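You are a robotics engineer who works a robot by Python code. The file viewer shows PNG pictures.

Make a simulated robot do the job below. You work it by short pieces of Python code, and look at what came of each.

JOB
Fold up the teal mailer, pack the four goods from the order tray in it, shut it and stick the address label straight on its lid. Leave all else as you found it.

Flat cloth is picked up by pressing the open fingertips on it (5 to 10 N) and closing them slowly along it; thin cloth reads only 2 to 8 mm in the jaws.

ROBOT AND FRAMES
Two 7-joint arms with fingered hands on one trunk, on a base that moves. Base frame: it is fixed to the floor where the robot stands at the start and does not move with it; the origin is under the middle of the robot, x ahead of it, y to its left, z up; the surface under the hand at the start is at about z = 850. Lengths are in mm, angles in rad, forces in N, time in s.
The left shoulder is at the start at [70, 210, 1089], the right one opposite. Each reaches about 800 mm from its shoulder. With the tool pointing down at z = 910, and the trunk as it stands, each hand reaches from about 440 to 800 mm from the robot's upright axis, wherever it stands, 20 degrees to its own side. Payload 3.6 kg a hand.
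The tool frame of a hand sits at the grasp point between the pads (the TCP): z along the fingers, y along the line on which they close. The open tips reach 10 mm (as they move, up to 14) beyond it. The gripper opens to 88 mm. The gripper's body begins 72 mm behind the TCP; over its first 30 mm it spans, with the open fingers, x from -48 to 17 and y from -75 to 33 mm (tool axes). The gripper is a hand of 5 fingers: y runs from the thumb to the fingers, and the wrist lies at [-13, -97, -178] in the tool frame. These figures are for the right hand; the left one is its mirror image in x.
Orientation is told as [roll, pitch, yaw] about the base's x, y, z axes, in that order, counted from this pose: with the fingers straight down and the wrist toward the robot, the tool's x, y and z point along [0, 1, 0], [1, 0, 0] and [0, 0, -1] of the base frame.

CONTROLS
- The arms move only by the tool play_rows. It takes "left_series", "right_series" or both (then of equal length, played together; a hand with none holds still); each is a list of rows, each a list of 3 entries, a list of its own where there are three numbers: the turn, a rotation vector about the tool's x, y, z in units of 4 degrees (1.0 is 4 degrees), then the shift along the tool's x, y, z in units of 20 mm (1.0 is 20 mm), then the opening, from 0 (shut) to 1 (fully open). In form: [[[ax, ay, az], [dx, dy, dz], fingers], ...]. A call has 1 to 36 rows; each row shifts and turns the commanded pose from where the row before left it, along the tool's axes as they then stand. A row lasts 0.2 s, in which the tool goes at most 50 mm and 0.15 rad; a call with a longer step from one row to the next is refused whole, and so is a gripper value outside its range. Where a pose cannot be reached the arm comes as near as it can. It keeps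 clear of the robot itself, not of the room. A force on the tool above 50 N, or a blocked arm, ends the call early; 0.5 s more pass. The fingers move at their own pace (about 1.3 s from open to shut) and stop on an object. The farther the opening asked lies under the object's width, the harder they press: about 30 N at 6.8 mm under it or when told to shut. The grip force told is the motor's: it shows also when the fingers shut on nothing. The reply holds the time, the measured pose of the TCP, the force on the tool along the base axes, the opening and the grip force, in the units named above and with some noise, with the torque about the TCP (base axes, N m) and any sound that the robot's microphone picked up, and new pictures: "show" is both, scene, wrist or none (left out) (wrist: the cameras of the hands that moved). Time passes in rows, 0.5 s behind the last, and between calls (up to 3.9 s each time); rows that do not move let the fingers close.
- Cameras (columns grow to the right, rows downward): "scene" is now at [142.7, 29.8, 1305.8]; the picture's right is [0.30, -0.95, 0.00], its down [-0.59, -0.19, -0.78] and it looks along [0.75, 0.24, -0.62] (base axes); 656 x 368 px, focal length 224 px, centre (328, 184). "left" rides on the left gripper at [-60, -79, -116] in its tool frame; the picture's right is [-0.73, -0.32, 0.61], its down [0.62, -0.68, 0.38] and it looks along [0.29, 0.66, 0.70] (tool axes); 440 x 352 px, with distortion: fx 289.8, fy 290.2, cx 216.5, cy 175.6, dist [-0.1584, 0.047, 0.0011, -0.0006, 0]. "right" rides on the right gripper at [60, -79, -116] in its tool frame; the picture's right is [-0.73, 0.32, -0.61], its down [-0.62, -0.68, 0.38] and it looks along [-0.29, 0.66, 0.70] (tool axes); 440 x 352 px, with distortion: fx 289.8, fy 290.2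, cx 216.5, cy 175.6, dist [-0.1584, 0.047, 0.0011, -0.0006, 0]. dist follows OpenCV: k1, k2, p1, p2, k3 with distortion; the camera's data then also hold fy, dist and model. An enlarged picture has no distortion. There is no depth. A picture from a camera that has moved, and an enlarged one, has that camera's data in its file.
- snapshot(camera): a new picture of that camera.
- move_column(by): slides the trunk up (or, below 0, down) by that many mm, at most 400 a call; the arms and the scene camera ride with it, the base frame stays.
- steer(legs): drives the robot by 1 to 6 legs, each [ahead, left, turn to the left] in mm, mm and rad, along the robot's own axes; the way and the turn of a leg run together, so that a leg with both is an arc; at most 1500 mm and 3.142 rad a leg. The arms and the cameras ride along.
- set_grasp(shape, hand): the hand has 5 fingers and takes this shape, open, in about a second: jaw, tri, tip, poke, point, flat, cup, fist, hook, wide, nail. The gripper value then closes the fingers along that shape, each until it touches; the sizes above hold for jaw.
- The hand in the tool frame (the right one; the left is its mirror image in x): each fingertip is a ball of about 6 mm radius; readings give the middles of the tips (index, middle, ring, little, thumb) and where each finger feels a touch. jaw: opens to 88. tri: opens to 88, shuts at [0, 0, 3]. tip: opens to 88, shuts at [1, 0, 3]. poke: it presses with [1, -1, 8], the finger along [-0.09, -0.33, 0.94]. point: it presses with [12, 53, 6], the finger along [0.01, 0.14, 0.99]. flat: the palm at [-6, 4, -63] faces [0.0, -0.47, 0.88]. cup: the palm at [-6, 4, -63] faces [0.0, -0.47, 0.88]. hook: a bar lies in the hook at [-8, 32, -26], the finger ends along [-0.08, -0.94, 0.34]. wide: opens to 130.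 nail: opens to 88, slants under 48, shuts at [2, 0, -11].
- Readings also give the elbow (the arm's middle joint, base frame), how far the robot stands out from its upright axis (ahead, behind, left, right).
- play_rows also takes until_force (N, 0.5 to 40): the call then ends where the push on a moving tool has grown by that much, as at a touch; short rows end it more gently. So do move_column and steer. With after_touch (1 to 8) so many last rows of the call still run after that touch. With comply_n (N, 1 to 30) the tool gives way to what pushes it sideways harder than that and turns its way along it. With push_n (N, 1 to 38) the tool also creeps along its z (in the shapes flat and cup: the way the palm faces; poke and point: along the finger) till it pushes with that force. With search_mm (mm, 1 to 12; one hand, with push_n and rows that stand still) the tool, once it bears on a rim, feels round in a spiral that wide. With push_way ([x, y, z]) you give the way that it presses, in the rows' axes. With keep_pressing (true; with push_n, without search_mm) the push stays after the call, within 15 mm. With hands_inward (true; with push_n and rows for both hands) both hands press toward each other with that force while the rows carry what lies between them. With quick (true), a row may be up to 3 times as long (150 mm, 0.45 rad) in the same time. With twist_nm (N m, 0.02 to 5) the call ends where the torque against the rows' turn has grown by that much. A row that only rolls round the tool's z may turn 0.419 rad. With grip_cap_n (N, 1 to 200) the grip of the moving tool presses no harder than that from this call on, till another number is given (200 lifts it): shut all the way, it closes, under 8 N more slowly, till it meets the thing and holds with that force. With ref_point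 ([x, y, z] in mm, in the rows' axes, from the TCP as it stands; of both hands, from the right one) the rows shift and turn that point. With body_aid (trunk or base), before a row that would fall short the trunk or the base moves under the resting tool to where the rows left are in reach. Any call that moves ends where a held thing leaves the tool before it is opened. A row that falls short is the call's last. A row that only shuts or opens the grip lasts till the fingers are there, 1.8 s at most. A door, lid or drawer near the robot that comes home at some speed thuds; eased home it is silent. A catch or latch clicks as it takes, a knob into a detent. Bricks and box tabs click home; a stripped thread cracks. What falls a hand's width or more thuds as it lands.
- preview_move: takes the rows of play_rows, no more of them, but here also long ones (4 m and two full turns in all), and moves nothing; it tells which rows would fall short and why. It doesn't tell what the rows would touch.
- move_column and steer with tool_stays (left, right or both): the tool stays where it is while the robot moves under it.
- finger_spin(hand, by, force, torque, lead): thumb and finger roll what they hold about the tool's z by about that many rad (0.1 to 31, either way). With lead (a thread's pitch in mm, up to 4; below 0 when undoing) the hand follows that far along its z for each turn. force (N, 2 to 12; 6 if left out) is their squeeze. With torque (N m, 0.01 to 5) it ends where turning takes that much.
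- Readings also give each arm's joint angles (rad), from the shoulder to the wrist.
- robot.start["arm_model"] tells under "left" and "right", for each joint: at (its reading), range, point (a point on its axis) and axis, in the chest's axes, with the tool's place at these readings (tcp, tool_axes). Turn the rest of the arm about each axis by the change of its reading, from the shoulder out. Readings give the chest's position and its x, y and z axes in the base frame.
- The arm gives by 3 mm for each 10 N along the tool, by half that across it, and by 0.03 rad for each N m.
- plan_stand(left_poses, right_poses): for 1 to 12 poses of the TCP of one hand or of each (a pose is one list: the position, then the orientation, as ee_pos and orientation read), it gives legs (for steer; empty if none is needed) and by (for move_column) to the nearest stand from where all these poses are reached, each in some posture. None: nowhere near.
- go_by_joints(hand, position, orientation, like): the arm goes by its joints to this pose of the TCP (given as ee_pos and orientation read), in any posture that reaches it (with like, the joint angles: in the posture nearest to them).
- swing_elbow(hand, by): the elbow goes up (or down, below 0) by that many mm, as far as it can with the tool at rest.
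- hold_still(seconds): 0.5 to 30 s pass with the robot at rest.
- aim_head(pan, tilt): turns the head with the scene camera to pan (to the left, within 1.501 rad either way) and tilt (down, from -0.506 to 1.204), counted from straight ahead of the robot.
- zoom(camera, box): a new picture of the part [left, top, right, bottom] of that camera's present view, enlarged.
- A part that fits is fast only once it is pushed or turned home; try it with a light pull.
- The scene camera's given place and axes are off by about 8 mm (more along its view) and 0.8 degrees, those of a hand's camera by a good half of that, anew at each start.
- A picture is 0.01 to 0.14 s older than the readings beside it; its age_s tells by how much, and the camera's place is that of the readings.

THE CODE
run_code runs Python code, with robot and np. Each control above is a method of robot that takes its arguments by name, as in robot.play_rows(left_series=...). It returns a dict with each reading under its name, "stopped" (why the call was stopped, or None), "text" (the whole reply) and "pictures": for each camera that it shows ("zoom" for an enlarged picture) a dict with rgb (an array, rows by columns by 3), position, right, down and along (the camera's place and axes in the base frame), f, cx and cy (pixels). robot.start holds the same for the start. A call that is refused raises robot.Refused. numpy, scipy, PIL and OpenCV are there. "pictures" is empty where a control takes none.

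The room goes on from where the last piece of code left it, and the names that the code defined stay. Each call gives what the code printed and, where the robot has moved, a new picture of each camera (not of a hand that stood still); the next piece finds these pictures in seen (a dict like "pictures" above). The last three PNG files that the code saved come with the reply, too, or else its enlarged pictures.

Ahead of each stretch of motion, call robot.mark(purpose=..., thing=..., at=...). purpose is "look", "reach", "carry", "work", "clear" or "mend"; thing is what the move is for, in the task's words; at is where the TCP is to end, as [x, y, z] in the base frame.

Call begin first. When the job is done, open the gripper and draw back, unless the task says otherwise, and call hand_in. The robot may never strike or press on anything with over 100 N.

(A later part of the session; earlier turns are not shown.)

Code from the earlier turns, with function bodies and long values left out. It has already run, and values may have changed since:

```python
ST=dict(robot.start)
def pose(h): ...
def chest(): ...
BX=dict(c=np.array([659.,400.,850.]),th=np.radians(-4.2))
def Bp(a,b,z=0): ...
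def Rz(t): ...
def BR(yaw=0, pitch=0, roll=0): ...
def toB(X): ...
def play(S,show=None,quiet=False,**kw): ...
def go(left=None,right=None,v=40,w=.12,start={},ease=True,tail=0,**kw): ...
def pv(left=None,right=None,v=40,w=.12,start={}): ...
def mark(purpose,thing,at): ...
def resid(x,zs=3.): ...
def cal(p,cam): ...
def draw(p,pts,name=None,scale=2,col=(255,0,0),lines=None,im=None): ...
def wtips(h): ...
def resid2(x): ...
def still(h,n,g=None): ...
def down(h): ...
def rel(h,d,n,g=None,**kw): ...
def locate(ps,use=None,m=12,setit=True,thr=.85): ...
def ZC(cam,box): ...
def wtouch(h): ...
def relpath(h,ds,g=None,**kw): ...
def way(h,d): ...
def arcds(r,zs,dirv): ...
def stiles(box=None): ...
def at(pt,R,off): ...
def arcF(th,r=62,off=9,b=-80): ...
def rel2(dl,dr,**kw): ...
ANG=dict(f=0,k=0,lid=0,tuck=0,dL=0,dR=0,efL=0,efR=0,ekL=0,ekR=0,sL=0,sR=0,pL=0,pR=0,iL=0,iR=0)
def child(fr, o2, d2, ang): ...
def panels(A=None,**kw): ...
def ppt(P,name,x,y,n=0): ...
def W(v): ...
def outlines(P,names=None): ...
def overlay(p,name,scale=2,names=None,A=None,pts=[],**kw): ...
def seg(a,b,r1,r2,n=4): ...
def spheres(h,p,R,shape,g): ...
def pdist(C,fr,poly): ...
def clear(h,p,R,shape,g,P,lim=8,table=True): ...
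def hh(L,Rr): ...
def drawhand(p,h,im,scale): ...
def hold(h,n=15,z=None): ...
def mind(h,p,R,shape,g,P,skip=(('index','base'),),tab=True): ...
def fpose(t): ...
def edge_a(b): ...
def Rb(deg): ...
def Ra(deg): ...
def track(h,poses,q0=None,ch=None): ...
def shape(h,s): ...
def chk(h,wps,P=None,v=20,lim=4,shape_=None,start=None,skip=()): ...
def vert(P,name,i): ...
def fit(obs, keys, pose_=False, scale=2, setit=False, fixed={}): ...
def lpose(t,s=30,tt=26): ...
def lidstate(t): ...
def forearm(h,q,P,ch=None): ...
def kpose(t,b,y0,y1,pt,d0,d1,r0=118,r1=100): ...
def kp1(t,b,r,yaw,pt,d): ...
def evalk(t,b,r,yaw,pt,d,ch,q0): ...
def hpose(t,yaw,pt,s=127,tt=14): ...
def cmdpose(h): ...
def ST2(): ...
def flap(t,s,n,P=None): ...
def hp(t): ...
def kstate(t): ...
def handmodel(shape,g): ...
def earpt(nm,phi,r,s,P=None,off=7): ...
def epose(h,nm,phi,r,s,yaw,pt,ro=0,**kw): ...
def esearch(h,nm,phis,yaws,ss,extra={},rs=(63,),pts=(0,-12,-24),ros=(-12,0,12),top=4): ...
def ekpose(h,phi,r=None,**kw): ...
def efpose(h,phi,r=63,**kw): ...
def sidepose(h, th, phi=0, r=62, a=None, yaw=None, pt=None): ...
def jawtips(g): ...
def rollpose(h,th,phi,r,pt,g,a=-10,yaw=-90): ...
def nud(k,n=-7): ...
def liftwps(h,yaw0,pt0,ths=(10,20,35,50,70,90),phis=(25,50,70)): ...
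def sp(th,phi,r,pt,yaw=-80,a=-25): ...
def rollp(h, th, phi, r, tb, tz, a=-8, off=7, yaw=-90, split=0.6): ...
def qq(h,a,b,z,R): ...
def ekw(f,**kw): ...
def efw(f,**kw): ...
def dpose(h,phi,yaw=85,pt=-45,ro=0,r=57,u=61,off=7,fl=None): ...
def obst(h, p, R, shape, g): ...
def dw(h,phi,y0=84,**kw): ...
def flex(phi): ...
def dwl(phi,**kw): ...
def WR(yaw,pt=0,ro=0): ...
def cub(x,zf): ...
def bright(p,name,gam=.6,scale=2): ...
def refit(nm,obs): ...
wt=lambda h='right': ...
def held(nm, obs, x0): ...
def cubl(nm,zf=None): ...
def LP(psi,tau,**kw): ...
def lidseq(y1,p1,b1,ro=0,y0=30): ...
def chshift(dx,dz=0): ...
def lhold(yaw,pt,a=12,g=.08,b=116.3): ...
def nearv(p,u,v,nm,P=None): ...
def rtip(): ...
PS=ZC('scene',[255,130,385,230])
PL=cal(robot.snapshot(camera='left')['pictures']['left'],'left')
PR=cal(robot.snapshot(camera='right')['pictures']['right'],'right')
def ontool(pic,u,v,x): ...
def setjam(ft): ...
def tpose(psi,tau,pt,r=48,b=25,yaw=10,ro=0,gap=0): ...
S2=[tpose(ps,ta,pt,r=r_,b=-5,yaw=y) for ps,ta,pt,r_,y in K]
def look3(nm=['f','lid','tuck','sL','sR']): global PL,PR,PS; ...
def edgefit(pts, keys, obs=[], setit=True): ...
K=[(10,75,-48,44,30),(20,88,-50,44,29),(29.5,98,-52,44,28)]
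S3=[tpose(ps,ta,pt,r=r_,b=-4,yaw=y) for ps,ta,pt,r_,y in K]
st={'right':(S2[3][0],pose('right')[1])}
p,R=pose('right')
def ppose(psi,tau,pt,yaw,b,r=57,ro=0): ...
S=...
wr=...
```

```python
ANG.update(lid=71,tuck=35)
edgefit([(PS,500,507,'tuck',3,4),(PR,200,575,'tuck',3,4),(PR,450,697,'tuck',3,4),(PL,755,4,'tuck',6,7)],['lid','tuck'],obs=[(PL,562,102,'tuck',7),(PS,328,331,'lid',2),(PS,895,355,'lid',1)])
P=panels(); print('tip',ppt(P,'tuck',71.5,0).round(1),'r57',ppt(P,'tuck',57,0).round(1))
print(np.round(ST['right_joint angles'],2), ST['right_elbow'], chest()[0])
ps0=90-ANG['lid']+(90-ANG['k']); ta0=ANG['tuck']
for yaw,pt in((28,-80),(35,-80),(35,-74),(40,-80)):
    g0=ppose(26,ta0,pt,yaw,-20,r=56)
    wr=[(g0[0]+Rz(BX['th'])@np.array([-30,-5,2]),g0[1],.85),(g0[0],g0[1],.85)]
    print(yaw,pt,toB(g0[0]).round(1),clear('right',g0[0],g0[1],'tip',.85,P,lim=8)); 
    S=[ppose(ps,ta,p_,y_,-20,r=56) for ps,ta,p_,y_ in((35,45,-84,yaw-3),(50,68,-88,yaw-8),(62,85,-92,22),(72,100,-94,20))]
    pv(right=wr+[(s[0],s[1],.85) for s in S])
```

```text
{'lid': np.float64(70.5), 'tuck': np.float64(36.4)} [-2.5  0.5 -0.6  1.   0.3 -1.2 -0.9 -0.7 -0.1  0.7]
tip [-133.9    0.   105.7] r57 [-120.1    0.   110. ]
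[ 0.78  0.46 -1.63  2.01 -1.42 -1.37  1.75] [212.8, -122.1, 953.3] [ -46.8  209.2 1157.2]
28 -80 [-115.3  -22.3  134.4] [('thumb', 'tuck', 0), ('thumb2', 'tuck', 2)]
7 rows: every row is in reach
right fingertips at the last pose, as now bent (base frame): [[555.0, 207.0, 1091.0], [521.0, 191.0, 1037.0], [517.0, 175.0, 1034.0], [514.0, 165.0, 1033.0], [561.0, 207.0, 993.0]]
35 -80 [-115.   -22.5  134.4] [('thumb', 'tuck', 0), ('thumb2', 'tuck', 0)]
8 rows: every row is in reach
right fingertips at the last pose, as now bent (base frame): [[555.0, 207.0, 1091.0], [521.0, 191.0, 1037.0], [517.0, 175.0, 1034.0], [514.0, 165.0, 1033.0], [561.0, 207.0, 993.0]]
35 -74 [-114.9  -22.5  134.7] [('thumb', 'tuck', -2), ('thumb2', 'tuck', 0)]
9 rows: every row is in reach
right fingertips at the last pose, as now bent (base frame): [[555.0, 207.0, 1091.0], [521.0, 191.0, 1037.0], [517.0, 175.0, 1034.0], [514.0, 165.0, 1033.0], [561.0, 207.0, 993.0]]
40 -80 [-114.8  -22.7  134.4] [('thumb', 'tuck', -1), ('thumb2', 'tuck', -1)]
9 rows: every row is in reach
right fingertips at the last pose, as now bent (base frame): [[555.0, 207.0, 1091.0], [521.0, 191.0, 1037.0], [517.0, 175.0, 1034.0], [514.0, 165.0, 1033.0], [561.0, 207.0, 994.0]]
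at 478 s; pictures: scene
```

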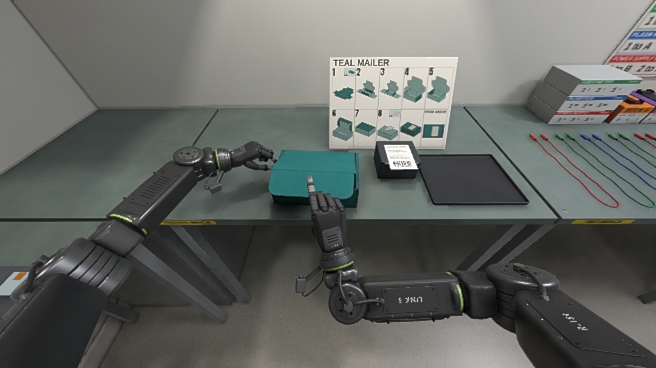

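```python
g0=ppose(24,ta0,-81,30,-20,r=56)
wr=[(g0[0]+Rz(BX['th'])@np.array([-36,0,0]),g0[1],.92),(g0[0],g0[1],.92)]
print(toB(g0[0])); chk('right',wr,P=P,lim=4,v=10)
mark('reach','teal mailer (tuck)',g0[0])
r=go(right=wr,v=18)
r=play({'right_series':[[[0,0,0],[0,0,0],0.]]*2},grip_cap_n=14)
print(ST['right_fingertips'],wtouch('right'))
ANG.update(lid=66); look3()
```

```text
[-117.04  -22.35  127.66]
right 8 []
t 479.3 stopped: None {'left_still pressing with': 20, 'left_touch': [[0.2, 10.3, 9.0], None, None, None, None], "right joints allow a turn about the tool's z of": [1.745, -3.491]}
r B [-117.3  -22.5  128. ] rpy [  0.9 -80.8  29.1] F [-0.8  1.4  0.4] w 79.0 g 0.1 mar [1.95 0.95 1.04 0.59 1.5  0.31 1.01] {}
t 483.2 stopped: None {'left_mean force': [0.44, -2.05, 19.24], 'left_still pressing with': 20, 'left_touch': [[-4.9, 8.5, 6.8], None, None, None, None], 'right_mean force': [-0.08, 0.17, 0.07], 'right_touch': [[1.9, -2.1, 3.6], None, None, None, [0.4, -6.2, 1.1]], "right joints allow a turn about the tool's z of": [1.745, -3.491]}
r B [-118.4  -23.3  127.5] rpy [  1. -81.  29.] F [1.1 2.2 0.8] w 0.0 g 14.1 mar [1.95 0.95 1.04 0.59 1.49 0.31 1.01] {'right_touch': [[1.9, -2.1, 3.6], None, None, None, [0.4, -6.2, 1.1]]}
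[[1.4, 1.7, 2.2], [-6.4, -3.2, -46.0], [-21.4, -5.7, -50.2], [-30.1, -6.3, -55.1], [0.9, -9.6, 2.0]] [array([-116.6,  -20. ,  124.9]), None, None, None, array([-118.5,  -22.8,  121.2])]
at 483 s; pictures: scene, right, left, a.png, b.png, c.png
```

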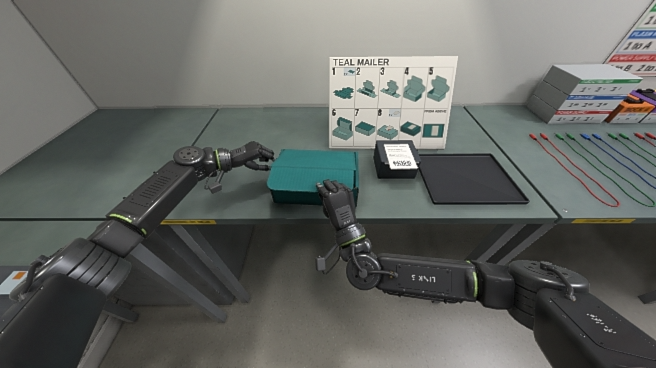

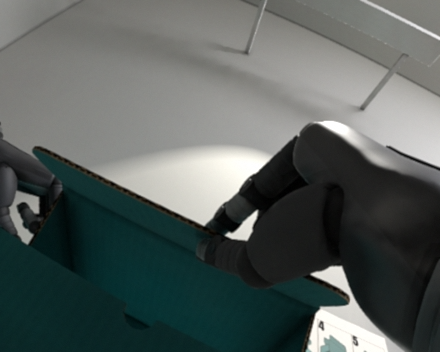

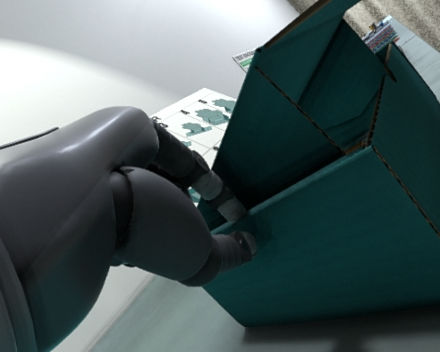

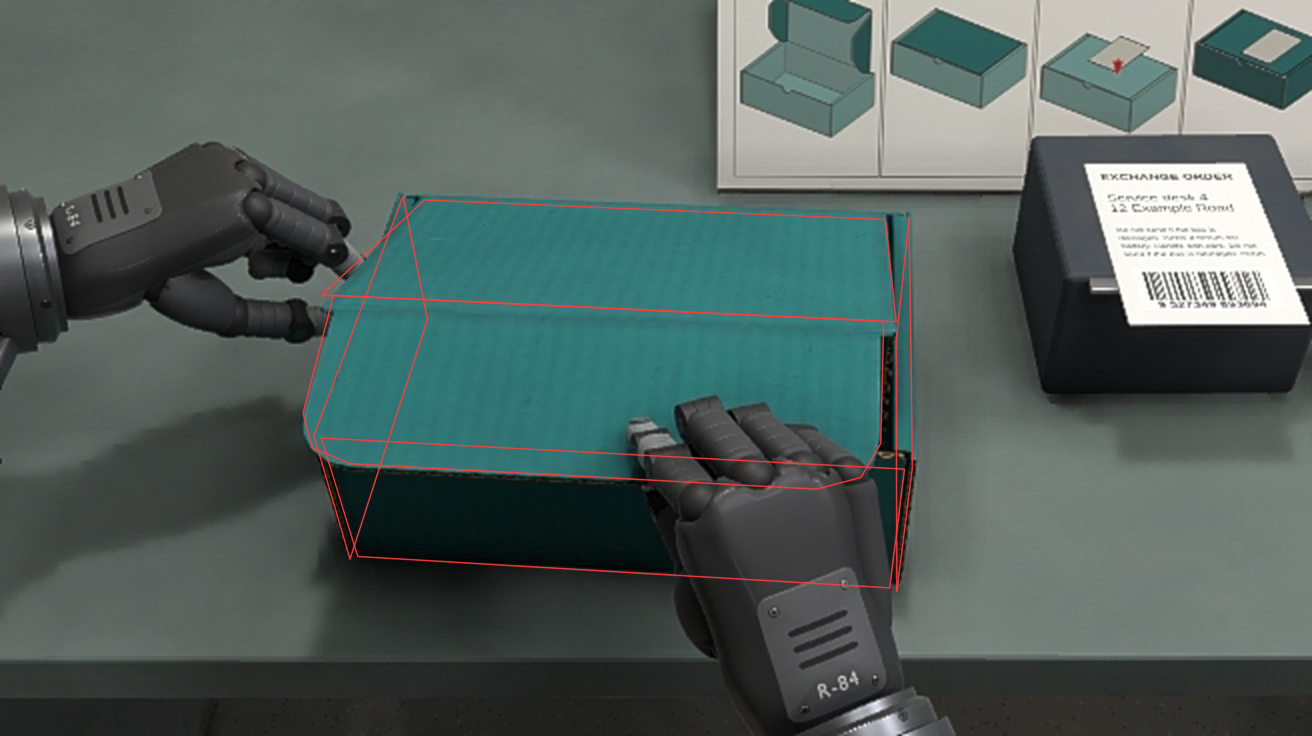

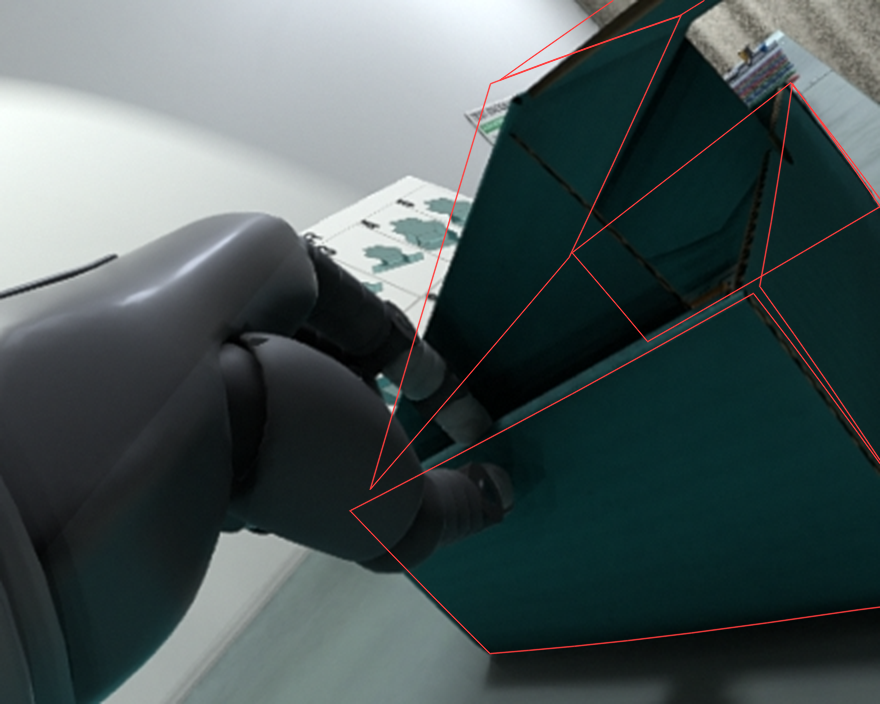

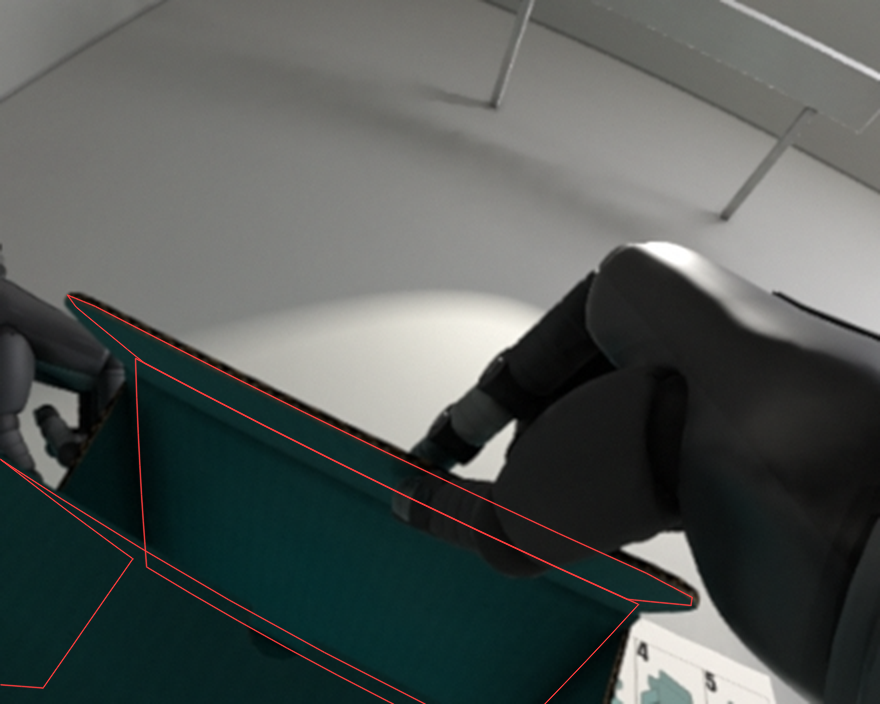

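```python
ANG.update(lid=68,tuck=31)
edgefit([(PS,500,474,'tuck',3,4),(PR,250,380,'tuck',3,4),(PR,660,577,'tuck',3,4),(PL,640,4,'tuck',6,7)],['lid','tuck'],obs=[(PL,521,99,'tuck',7),(PS,325,308,'lid',2),(PS,895,335,'lid',1)])
print(rtip(), 'left',[toB(t).round(1) for t in wtips('left')[::4]], wtouch('left'), toB(pose('left')[0]), ST['left_force'],ST['left_fingertips'][0])
ft=np.array(ST['right_fingertips']); PM=(ft[0]+ft[4])/2
p,R=pose('right'); fr=panels()['tuck'][0]; q=toB(p+R@PM); rp=(q-fr[0])@fr[1]; print('r',rp,q)
def ppose(psi,tau,pt,yaw,b,r=57,ro=0):
    P=LP(psi,tau); R=BR(yaw,pt,ro); return at(W(ppt(P,'tuck',r,b,0)),R,PM),R,P
K=[(33,43,-84,27),(48,65,-88,24),(60,84,-92,22),(70,100,-95,20)]
S=[ppose(ps,ta,p_,y_,q[1],r=rp) for ps,ta,p_,y_ in K]
for k,s in zip(K,S): print(k,toB(s[0]).round(1),clear('right',s[0],s[1],'tip',0.,s[2],lim=5),hh((*pose('left'),'tip',.08),(s[0],s[1],'tip',0.)))
pv(right=[(s[0],s[1],0.) for s in S])
```

```text
{'lid': np.float64(68.1), 'tuck': np.float64(30.4)} [-1.5 -0.2  0.5  0.6  0.3 -1.7 -1.  -0.  -0.2  0.1]
[array([ 53.5, -20.8,  -4.2]), array([ 90.6, -51.7, -12.7]), array([ 56.7, -22.2,   6.6])] left [array([  1.9, 114.8,  82.6]), array([ -0.2, 130.2,  70.3])] [array([  4.1, 113.3,  78.9]), None, None, None, None] [  3.02 125.16  78.1 ] [-5.3, -6.7, 15.7] [-6.1, 9.3, 2.4]
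r 55.08004817734314 [-117.71  -21.52  123.27]
(33, 43, -84, 27) [-104.3  -23.3  154.4] [('thumb', 'tuck', -6), ('index', 'tuck', 2), ('index2', 'tuck', 5)] (170, 'index2', 'thumb')
(48, 65, -88, 24) [-77.7 -23.4 177.4] [('thumb', 'tuck', -6), ('index', 'tuck', 2)] (162, 'index2', 'thumb')
(60, 84, -92, 22) [-50.4 -23.4 189.3] [('thumb', 'tuck', -6), ('index', 'tuck', 2)] (155, 'index2', 'thumb2')
(70, 100, -95, 20) [-24.4 -23.4 195.1] [('thumb', 'tuck', -6), ('index', 'tuck', 2)] (148, 'index2', 'thumb2')
5 rows: every row is in reach
right fingertips at the last pose, as now bent (base frame): [[557.0, 208.0, 1046.0], [512.0, 189.0, 1038.0], [511.0, 174.0, 1034.0], [508.0, 164.0, 1033.0], [558.0, 207.0, 1035.0]]
at 483 s; pictures: scene
```

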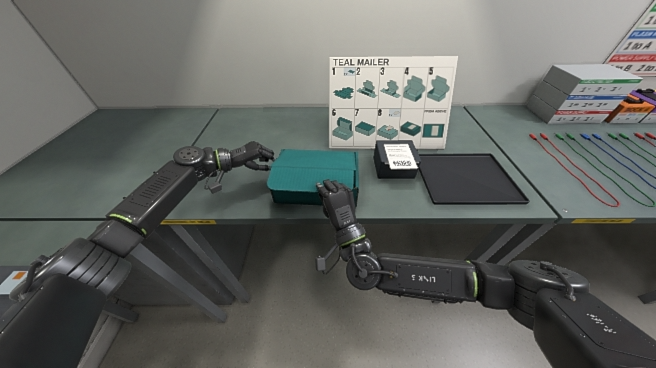

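```python
mark('work','teal mailer (fold the tuck)',S[-1][0])
r=go(right=[(s[0],s[1],0.) for s in S],v=11,w=.06)
print(ST['right_fingertips'],wtouch('right'),'left',toB(wtips('left')[0]).round(1),ST['left_force'])
ANG.update(k=90,lid=20,tuck=100)
def look3(nm=['f','lid','tuck','sL','sR'],box=[255,85,385,230]):
    global PS,PR,PL
    PS=ZC('scene',box); overlay(PS,'a.png',names=nm)
    PR=cal(robot.snapshot(camera='right')['pictures']['right'],'right'); PL=cal(robot.snapshot(camera='left')['pictures']['left'],'left')
    overlay(PL,'b.png',names=nm); overlay(PR,'c.png',names=nm)
look3()
```

```text
t 486.5 stopped: None {'left_still pressing with': 20, 'left_touch': [[0.1, 9.3, 5.7], None, None, None, None], 'right_touch': [[2.1, -1.5, 4.2], None, None, None, [1.4, -4.7, 1.0]], "right joints allow a turn about the tool's z of": [1.92, -3.84]}
r B [-27.4 -22.2 195.8] rpy [-178.6  -85.  -161.3] F [-5.   2.1  3.2] w 0.0 g 14.1 mar [2.05 0.78 1.15 0.94 1.38 0.24 0.88] {'right_touch': [[2.1, -1.5, 4.2], None, None, None, [1.4, -4.7, 1.0]]}
[[1.4, 1.7, 2.2], [-7.1, -1.3, -49.9], [-22.2, -3.9, -55.0], [-32.1, -4.7, -59.9], [1.1, -9.4, 1.1]] [array([-24.1, -18.8, 194.7]), None, None, None, array([-26.6, -20.4, 191.2])] left [  7.4 118.1  82.9] [-2.2, -4.3, 19.3]
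at 487 s; pictures: scene, right, a.png, b.png, c.png
```

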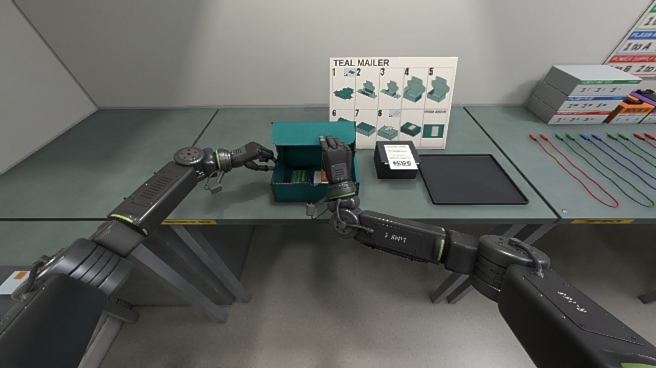

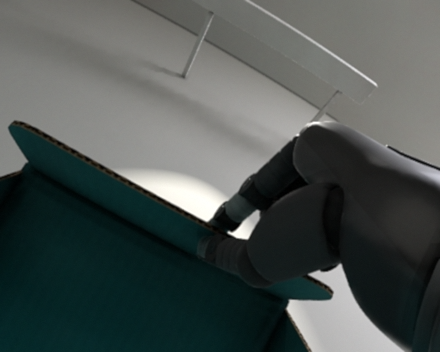

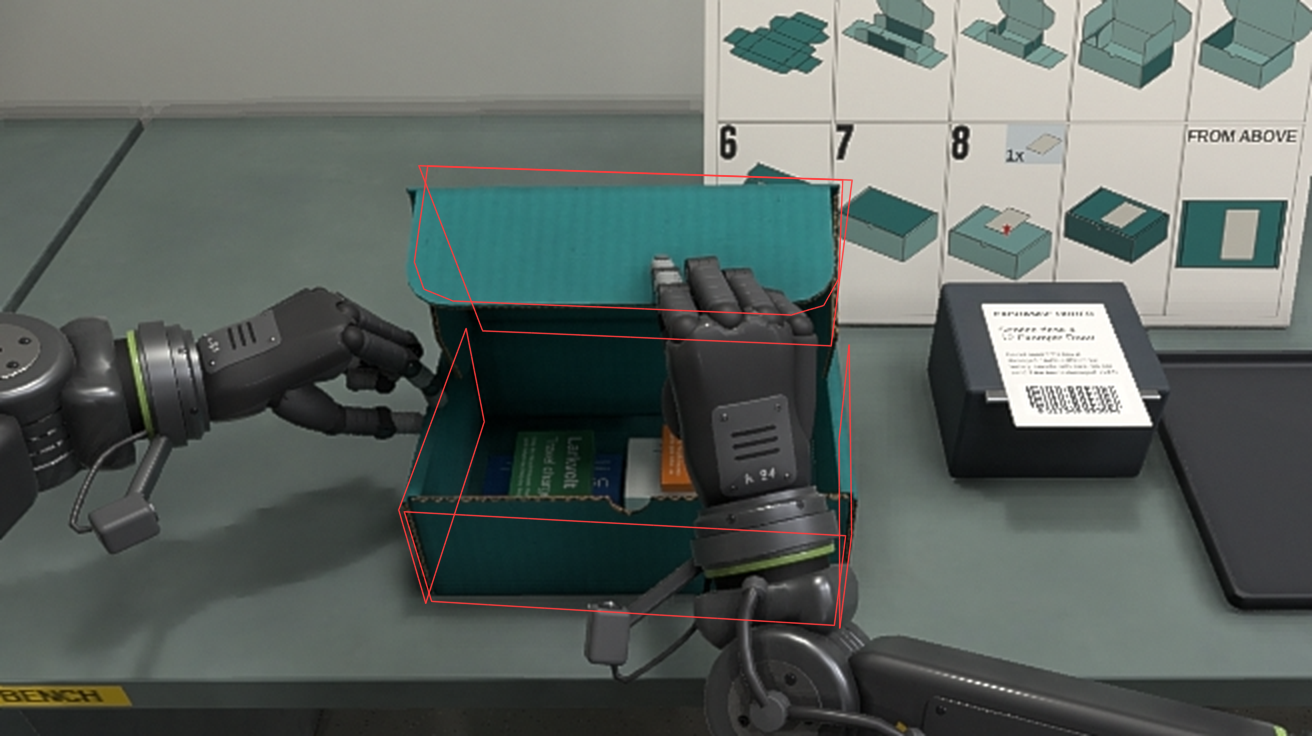

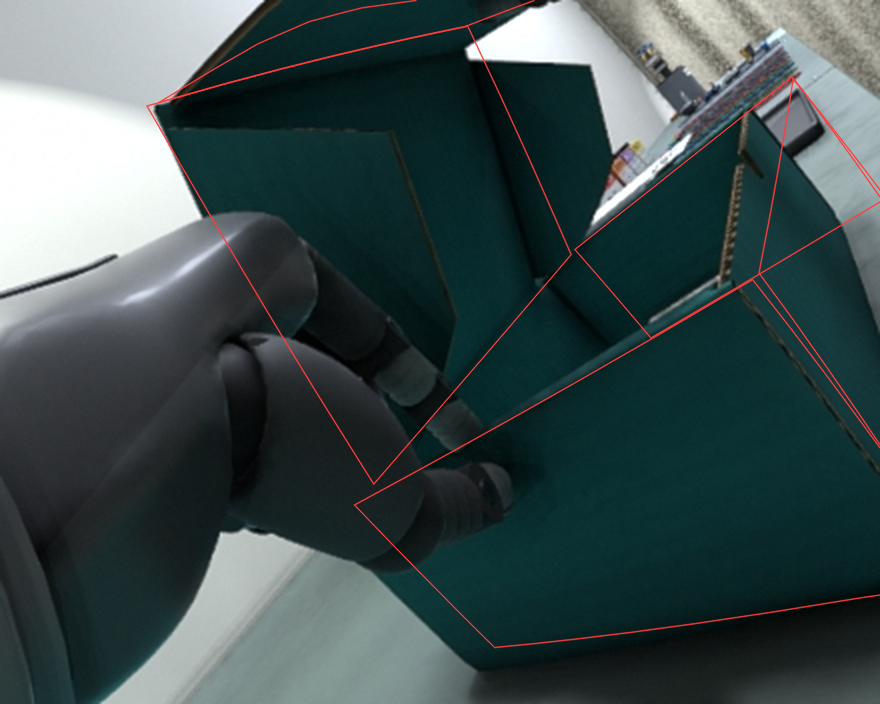

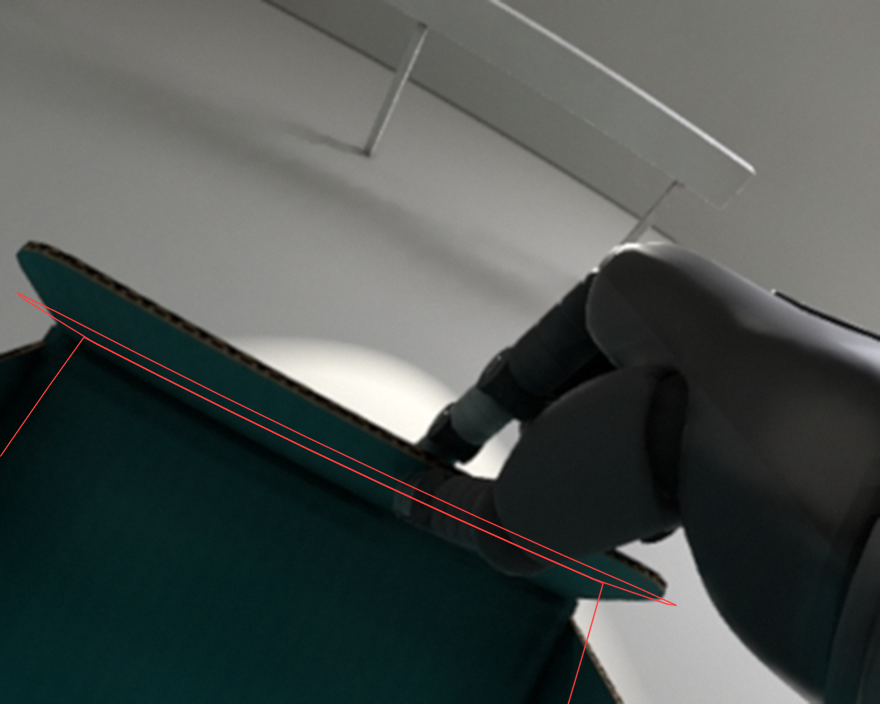

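```python
BX0=dict(c=BX['c'].copy(),th=BX['th'])
ANG.update(lid=28,tuck=85)
obs=[(PS,412,498,'f',1),(PS,430,594,'f',0),(PS,855,500,'sR',1),(PS,409,189,'lid',2),(PS,838,186,'lid',1),(PL,737,287,'sL',2),(PL,478,669,'sL',0),(PL,750,112,'f',2),(PL,153,107,'lid',2),(PL,467,47,'tuck',0),(PL,537,280,'lid',0)]
fit(obs,['lid','k','f'],pose_=True,setit=True)
edgefit([(PS,560,303,'tuck',3,4),(PR,200,325,'tuck',3,4),(PR,640,562,'tuck',3,4),(PL,272,3,'tuck',6,7)],['tuck'])
print(BX,np.degrees(BX['th']),rtip(),'left',[toB(t).round(1) for t in wtips('left')[::4]])
nm=['f','lid','tuck','sL','sR','dL','dR']
overlay(PS,'a.png',names=nm); overlay(PL,'b.png',names=nm); overlay(PR,'c.png',names=nm)
```

```text
{'lid': 31.3, 'k': 86.4, 'f': 91.4} pose [12.83  4.08  4.21] res mm [0.8 3.6 2.1 0.5 0.8 0.8 0.7 0.6 0.9 2.5 1.5]
{'tuck': np.float64(78.9)} [-0.7 -0.8  0.3  2.9]
{'c': array([594.2 , 227.43, 850.  ]), 'th': np.float64(-0.05021788780520567)} -2.8772730272997697 [array([ 53.6, -21.4,  -2.5]), array([101.1, -43.7,  -8.9]), array([ 56.8, -21.7,   8.1])] left [array([  3. , 114.1,  82.9]), array([ -4.5, 128.5,  71. ])]
at 487 s; pictures: a.png, b.png, c.png
```

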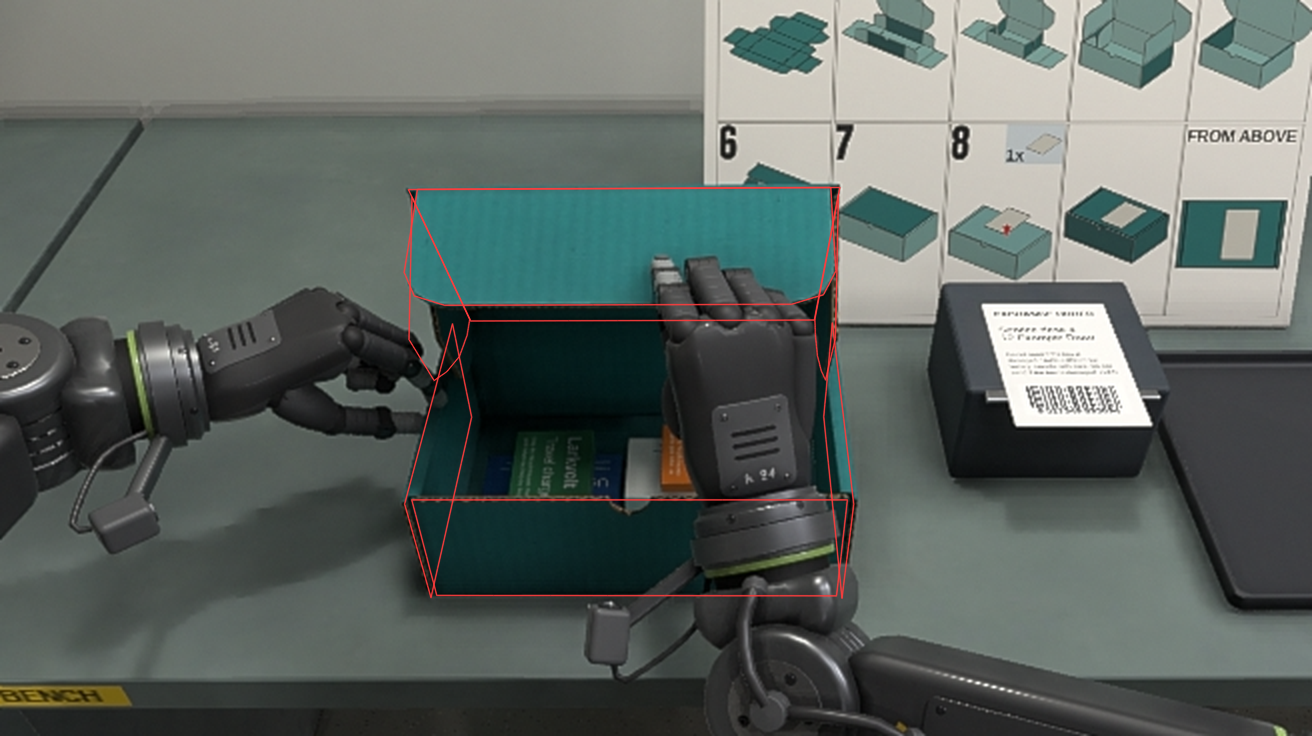

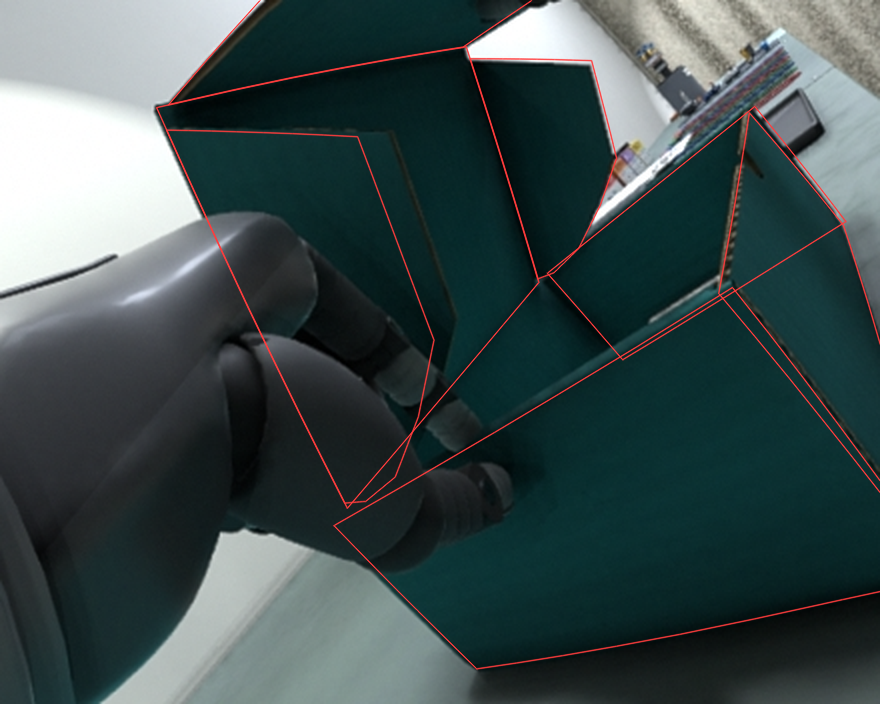

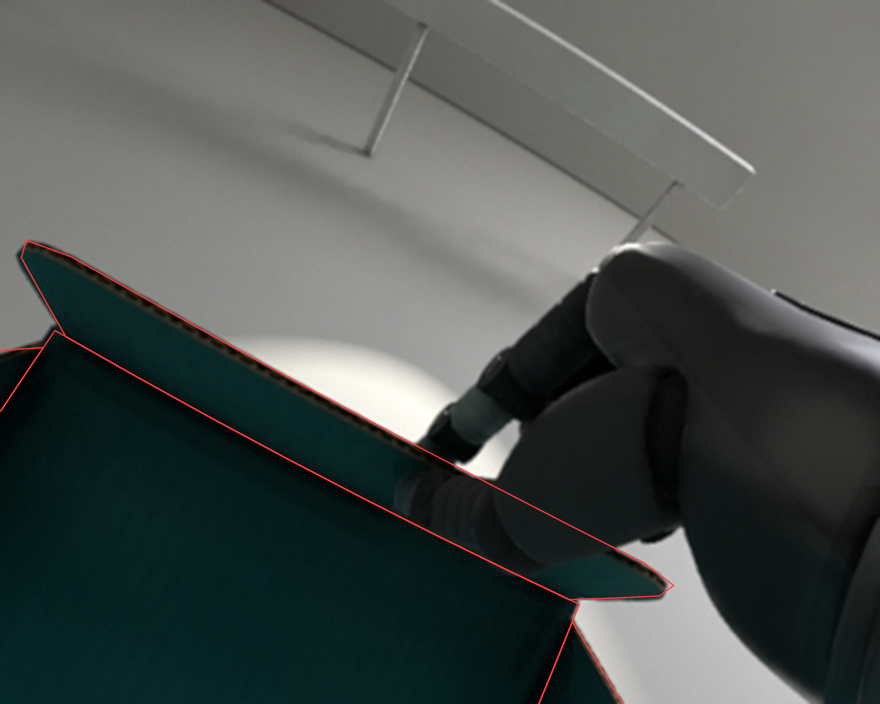

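```python
ANG.update(dL=99,f=89.5)
def LP(psi,tau,**kw):
    k=90 if psi<55 else 86.5
    return panels(k=k,lid=180-k-psi,tuck=tau,**kw)
def ang(R):
    Rb=Rz(-BX['th'])@R; z=Rb[:,2]; return round(float(np.degrees(np.arctan2(z[1],z[0]))),1), round(float(-90-np.degrees(np.arcsin(z[2]))),1)
p,R=pose('right'); print(ang(R)); fr=panels()['tuck'][0]; q=toB(p+R@PM); rp=(q-fr[0])@fr[1]; print('r',rp,q)
for K in ([(72,88,-100,16),(84,102,-104,16)],[(74,88,-98,16),(88,102,-100,16)]):
    S=[ppose(ps,ta,p_,y_,q[1],r=rp) for ps,ta,p_,y_ in K]
    for k,s in zip(K,S): print(k,toB(s[0]).round(1),clear('right',s[0],s[1],'tip',0.,s[2],lim=5),obst('right',s[0],s[1],'tip',0.))
    print(track('right',[(s[0],s[1]) for s in S])[0]); pv(right=[(s[0],s[1],0.) for s in S])
```

```text
(16.0, -95.0)
r 54.802318611244075 [-40.06 -21.51 192.04]
(72, 88, -100, 16) [-20.2 -23.4 208.9] [('thumb', 'tuck', -6), ('index', 'tuck', 2), ('index2', 'tuck', 2)] {'disp': 148, 'card': 180}
(84, 102, -104, 16) [ 10.7 -23.4 213.3] [('thumb', 'tuck', -6), ('index', 'tuck', 2), ('index2', 'tuck', 2), ('others', 'tuck', 5)] {'disp': 122, 'card': 149}
[(0.33, 6, 0, 0.0), (0.3, 6, 0, 0.0)]
2 rows: every row is in reach
right fingertips at the last pose, as now bent (base frame): [[610.0, 205.0, 1064.0], [563.0, 185.0, 1049.0], [562.0, 170.0, 1045.0], [559.0, 160.0, 1043.0], [612.0, 205.0, 1054.0]]
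(74, 88, -98, 16) [-15.6 -23.3 212.3] [('thumb', 'tuck', -6), ('index', 'tuck', 2), ('index2', 'tuck', 2)] {'disp': 148, 'card': 176}
(88, 102, -100, 16) [ 20.3 -23.4 217.9] [('thumb', 'tuck', -6), ('index', 'tuck', 2), ('index2', 'tuck', 2), ('others', 'tuck', 5)] {'disp': 120, 'card': 140}
[(0.36, 6, 0, 0.0), (0.37, 6, 0, 0.0)]
2 rows: every row is in reach
right fingertips at the last pose, as now bent (base frame): [[620.0, 205.0, 1068.0], [572.0, 185.0, 1057.0], [570.0, 169.0, 1053.0], [568.0, 159.0, 1051.0], [621.0, 204.0, 1058.0]]
at 487 s; pictures: scene
```

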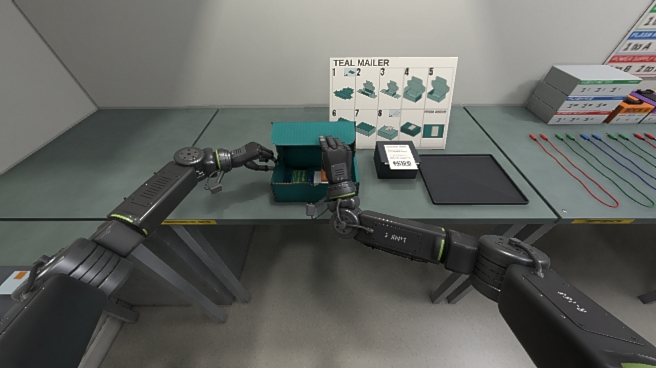

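```python
S=[ppose(ps,ta,p_,y_,q[1],r=rp) for ps,ta,p_,y_ in [(71,86,-103,16),(84,102,-107,16)]]
pv(right=[(s[0],s[1],0.) for s in S])
mark('work','teal mailer (fold the tuck)',S[-1][0])
r=go(right=[(s[0],s[1],0.) for s in S],v=8,w=.05)
print(ST['right_fingertips'],wtouch('right'),'left',toB(wtips('left')[0]).round(1),ST['left_force'])
ANG.update(k=86.5,lid=9.5,tuck=102); look3()
```

```text
4 rows: every row is in reach
right fingertips at the last pose, as now bent (base frame): [[610.0, 205.0, 1064.0], [564.0, 185.0, 1047.0], [563.0, 170.0, 1042.0], [560.0, 160.0, 1039.0], [612.0, 205.0, 1054.0]]
t 488.8 stopped: None {'left_still pressing with': 20, 'left_touch': [[0.1, 8.7, 6.1], None, None, None, None], 'right_touch': [[1.2, -0.7, 2.7], None, None, None, [1.8, -3.8, 2.5]], "right joints allow a turn about the tool's z of": [1.222, -1.571], 'the right wrist leant on something, up to 12 N': ''}
r B [ 12.2 -22.9 212.6] rpy [-179.6  -72.8 -164.6] F [-1.8  3.3  3.2] w 0.8 g 13.8 mar [2.   0.6  1.22 1.08 1.09 0.16 0.53] {'right_touch': [[1.2, -0.7, 2.7], None, None, None, [1.8, -3.8, 2.5]]}
[[2.2, 1.8, 3.4], [-7.1, -1.3, -49.9], [-22.2, -3.9, -55.0], [-32.1, -4.7, -59.9], [1.1, -7.6, 2.6]] [array([ 14.5, -20.9, 212.7]), None, None, None, array([ 15.1, -20.2, 209.7])] left [  1.4 114.5  83.3] [0.9, -3.7, 17.8]
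at 489 s; pictures: scene, right, a.png, b.png, c.png
```

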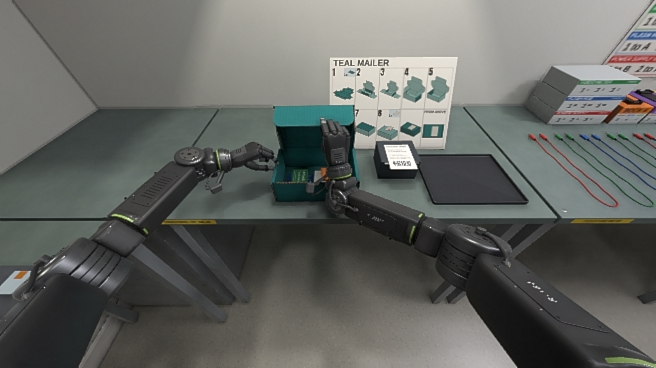

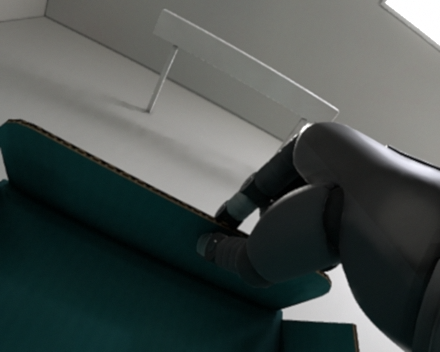

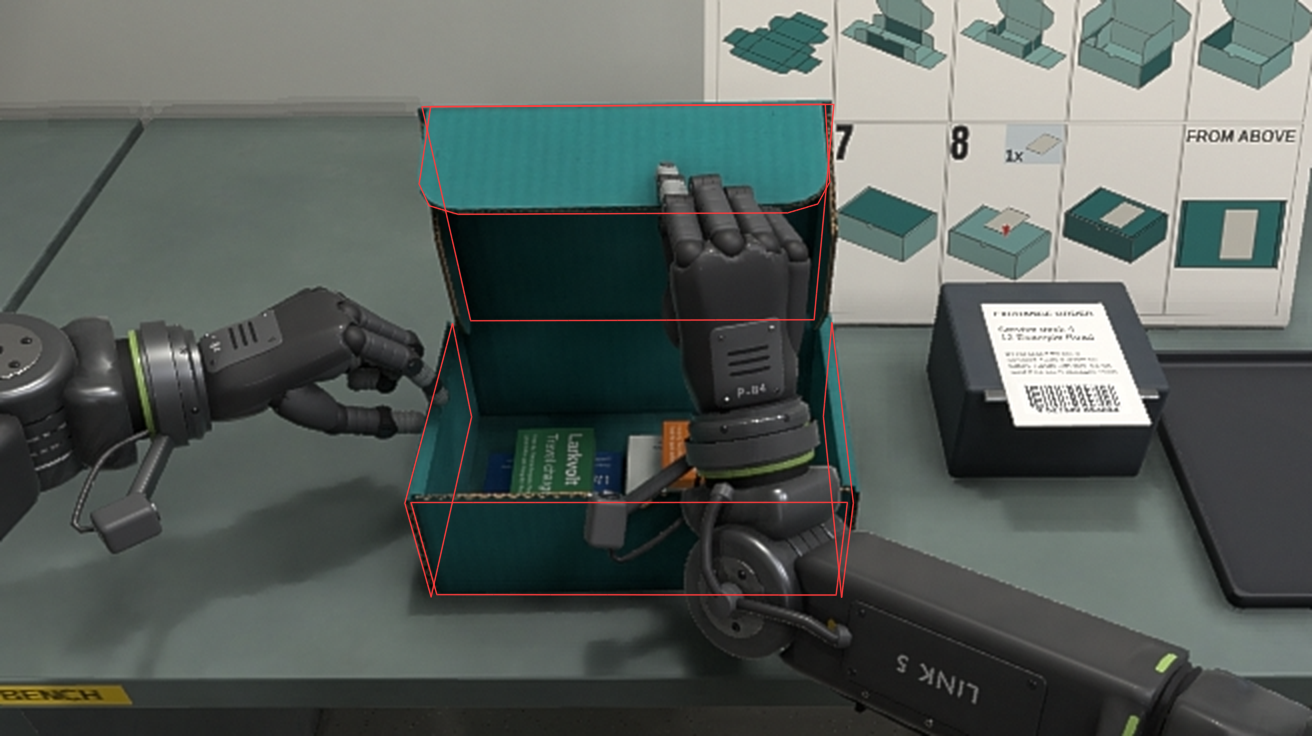

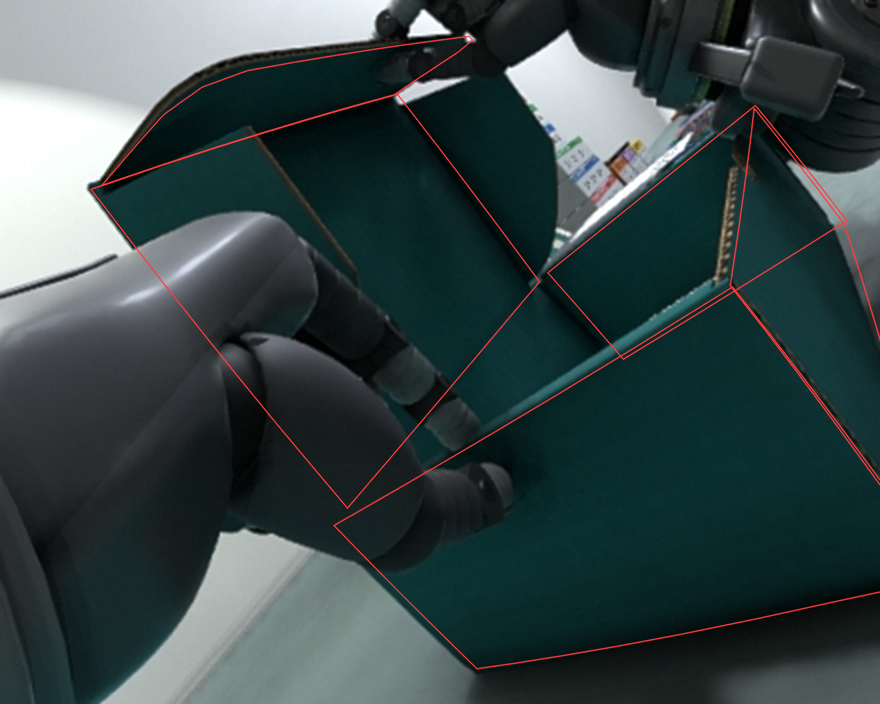

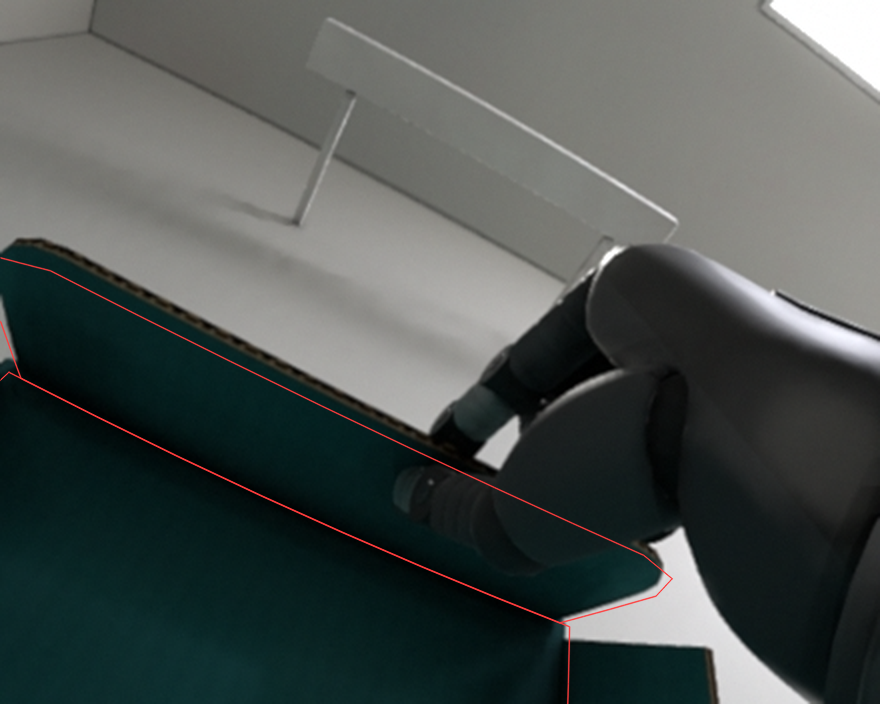

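```python
def wrist(h,p,R,P):
    s=np.array([1 if h=='right' else -1,1,1]); C=np.array([toB(p+R@(np.array(c)*s)) for c in([-13,-97,-178.],[-13,-78,-148.],[-13,-58,-120.])]); rr=np.array([50,42,34.])
    return min((round(float((pdist(C,fr,poly)-rr).min())),nm) for nm,(fr,poly) in P.items()), round(float((C[:,2]-rr).min()))
edgefit([(PS,560,208,'tuck',3,4),(PR,200,318,'tuck',3,4),(PR,400,423,'tuck',3,4),(PL,320,47,'tuck',3,4)],['lid','tuck'],obs=[(PL,91,187,'lid',2),(PS,420,108,'lid',2),(PS,832,102,'lid',1)])
p,R=pose('right'); print(wrist('right',p,R,panels()))
fr=panels()['tuck'][0]; q=toB(p+R@PM); rp=(q-fr[0])@fr[1]; print(rp,q)
K=[(76,90,-99,16),(65,76,-92,16)]
S=[ppose(ps,ta,p_,y_,q[1],r=rp) for ps,ta,p_,y_ in K]
for k,s in zip(K,S): print(k,toB(s[0]).round(1),wrist('right',s[0],s[1],s[2]))
mark('work','teal mailer (fold the tuck)',S[-1][0])
r=go(right=[(s[0],s[1],0.) for s in S],v=12,w=.08)
print(ST['right_fingertips'],wtouch('right'),'left',toB(wtips('left')[0]).round(1),ST['left_force'])
ANG.update(k=86.5,lid=28.5,tuck=76); look3()
```

```text
{'lid': np.float64(9.8), 'tuck': np.float64(98.2)} [-0.  -1.5 -0.   1.1  0.   0.2  0.7 -0.5  0.8  1.4]
((-16, 'f'), 17)
52.474528271932535 [ 14.91 -20.89 209.44]
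(76, 90, -99, 16) [ -8.3 -22.7 214.2] ((24, 'f'), 41)
(65, 76, -92, 16) [-35.5 -22.6 207.6] ((61, 'f'), 54)
t 490.6 stopped: None {'left_still pressing with': 20, 'left_touch': [[0.1, 8.0, 5.6], None, None, None, None], 'right_touch': [[2.3, -1.1, 2.5], None, None, None, [0.9, -6.1, 1.6]], "right joints allow a turn about the tool's z of": [1.745, -3.84], 'the right wrist leant on something, up to 12 N': ''}
r B [-33.5 -24.6 207.1] rpy [ 174.1  -88.2 -158.1] F [-1.6  2.1  0.9] w 0.8 g 14.1 mar [1.97 0.77 1.33 0.89 1.37 0.41 0.96] {'right_touch': [[2.3, -1.1, 2.5], None, None, None, [0.9, -6.1, 1.6]]}
[[1.9, 0.3, 1.2], [-7.1, -1.3, -49.9], [-22.2, -3.9, -55.0], [-32.1, -4.7, -59.9], [1.3, -9.4, 2.3]] [array([-31.7, -21.7, 206.1]), None, None, None, array([-32. , -23.3, 201.1])] left [  2.8 113.7  81.7] [-1.0, -5.4, 20.7]
at 491 s; pictures: scene, right, a.png, b.png, c.png
```

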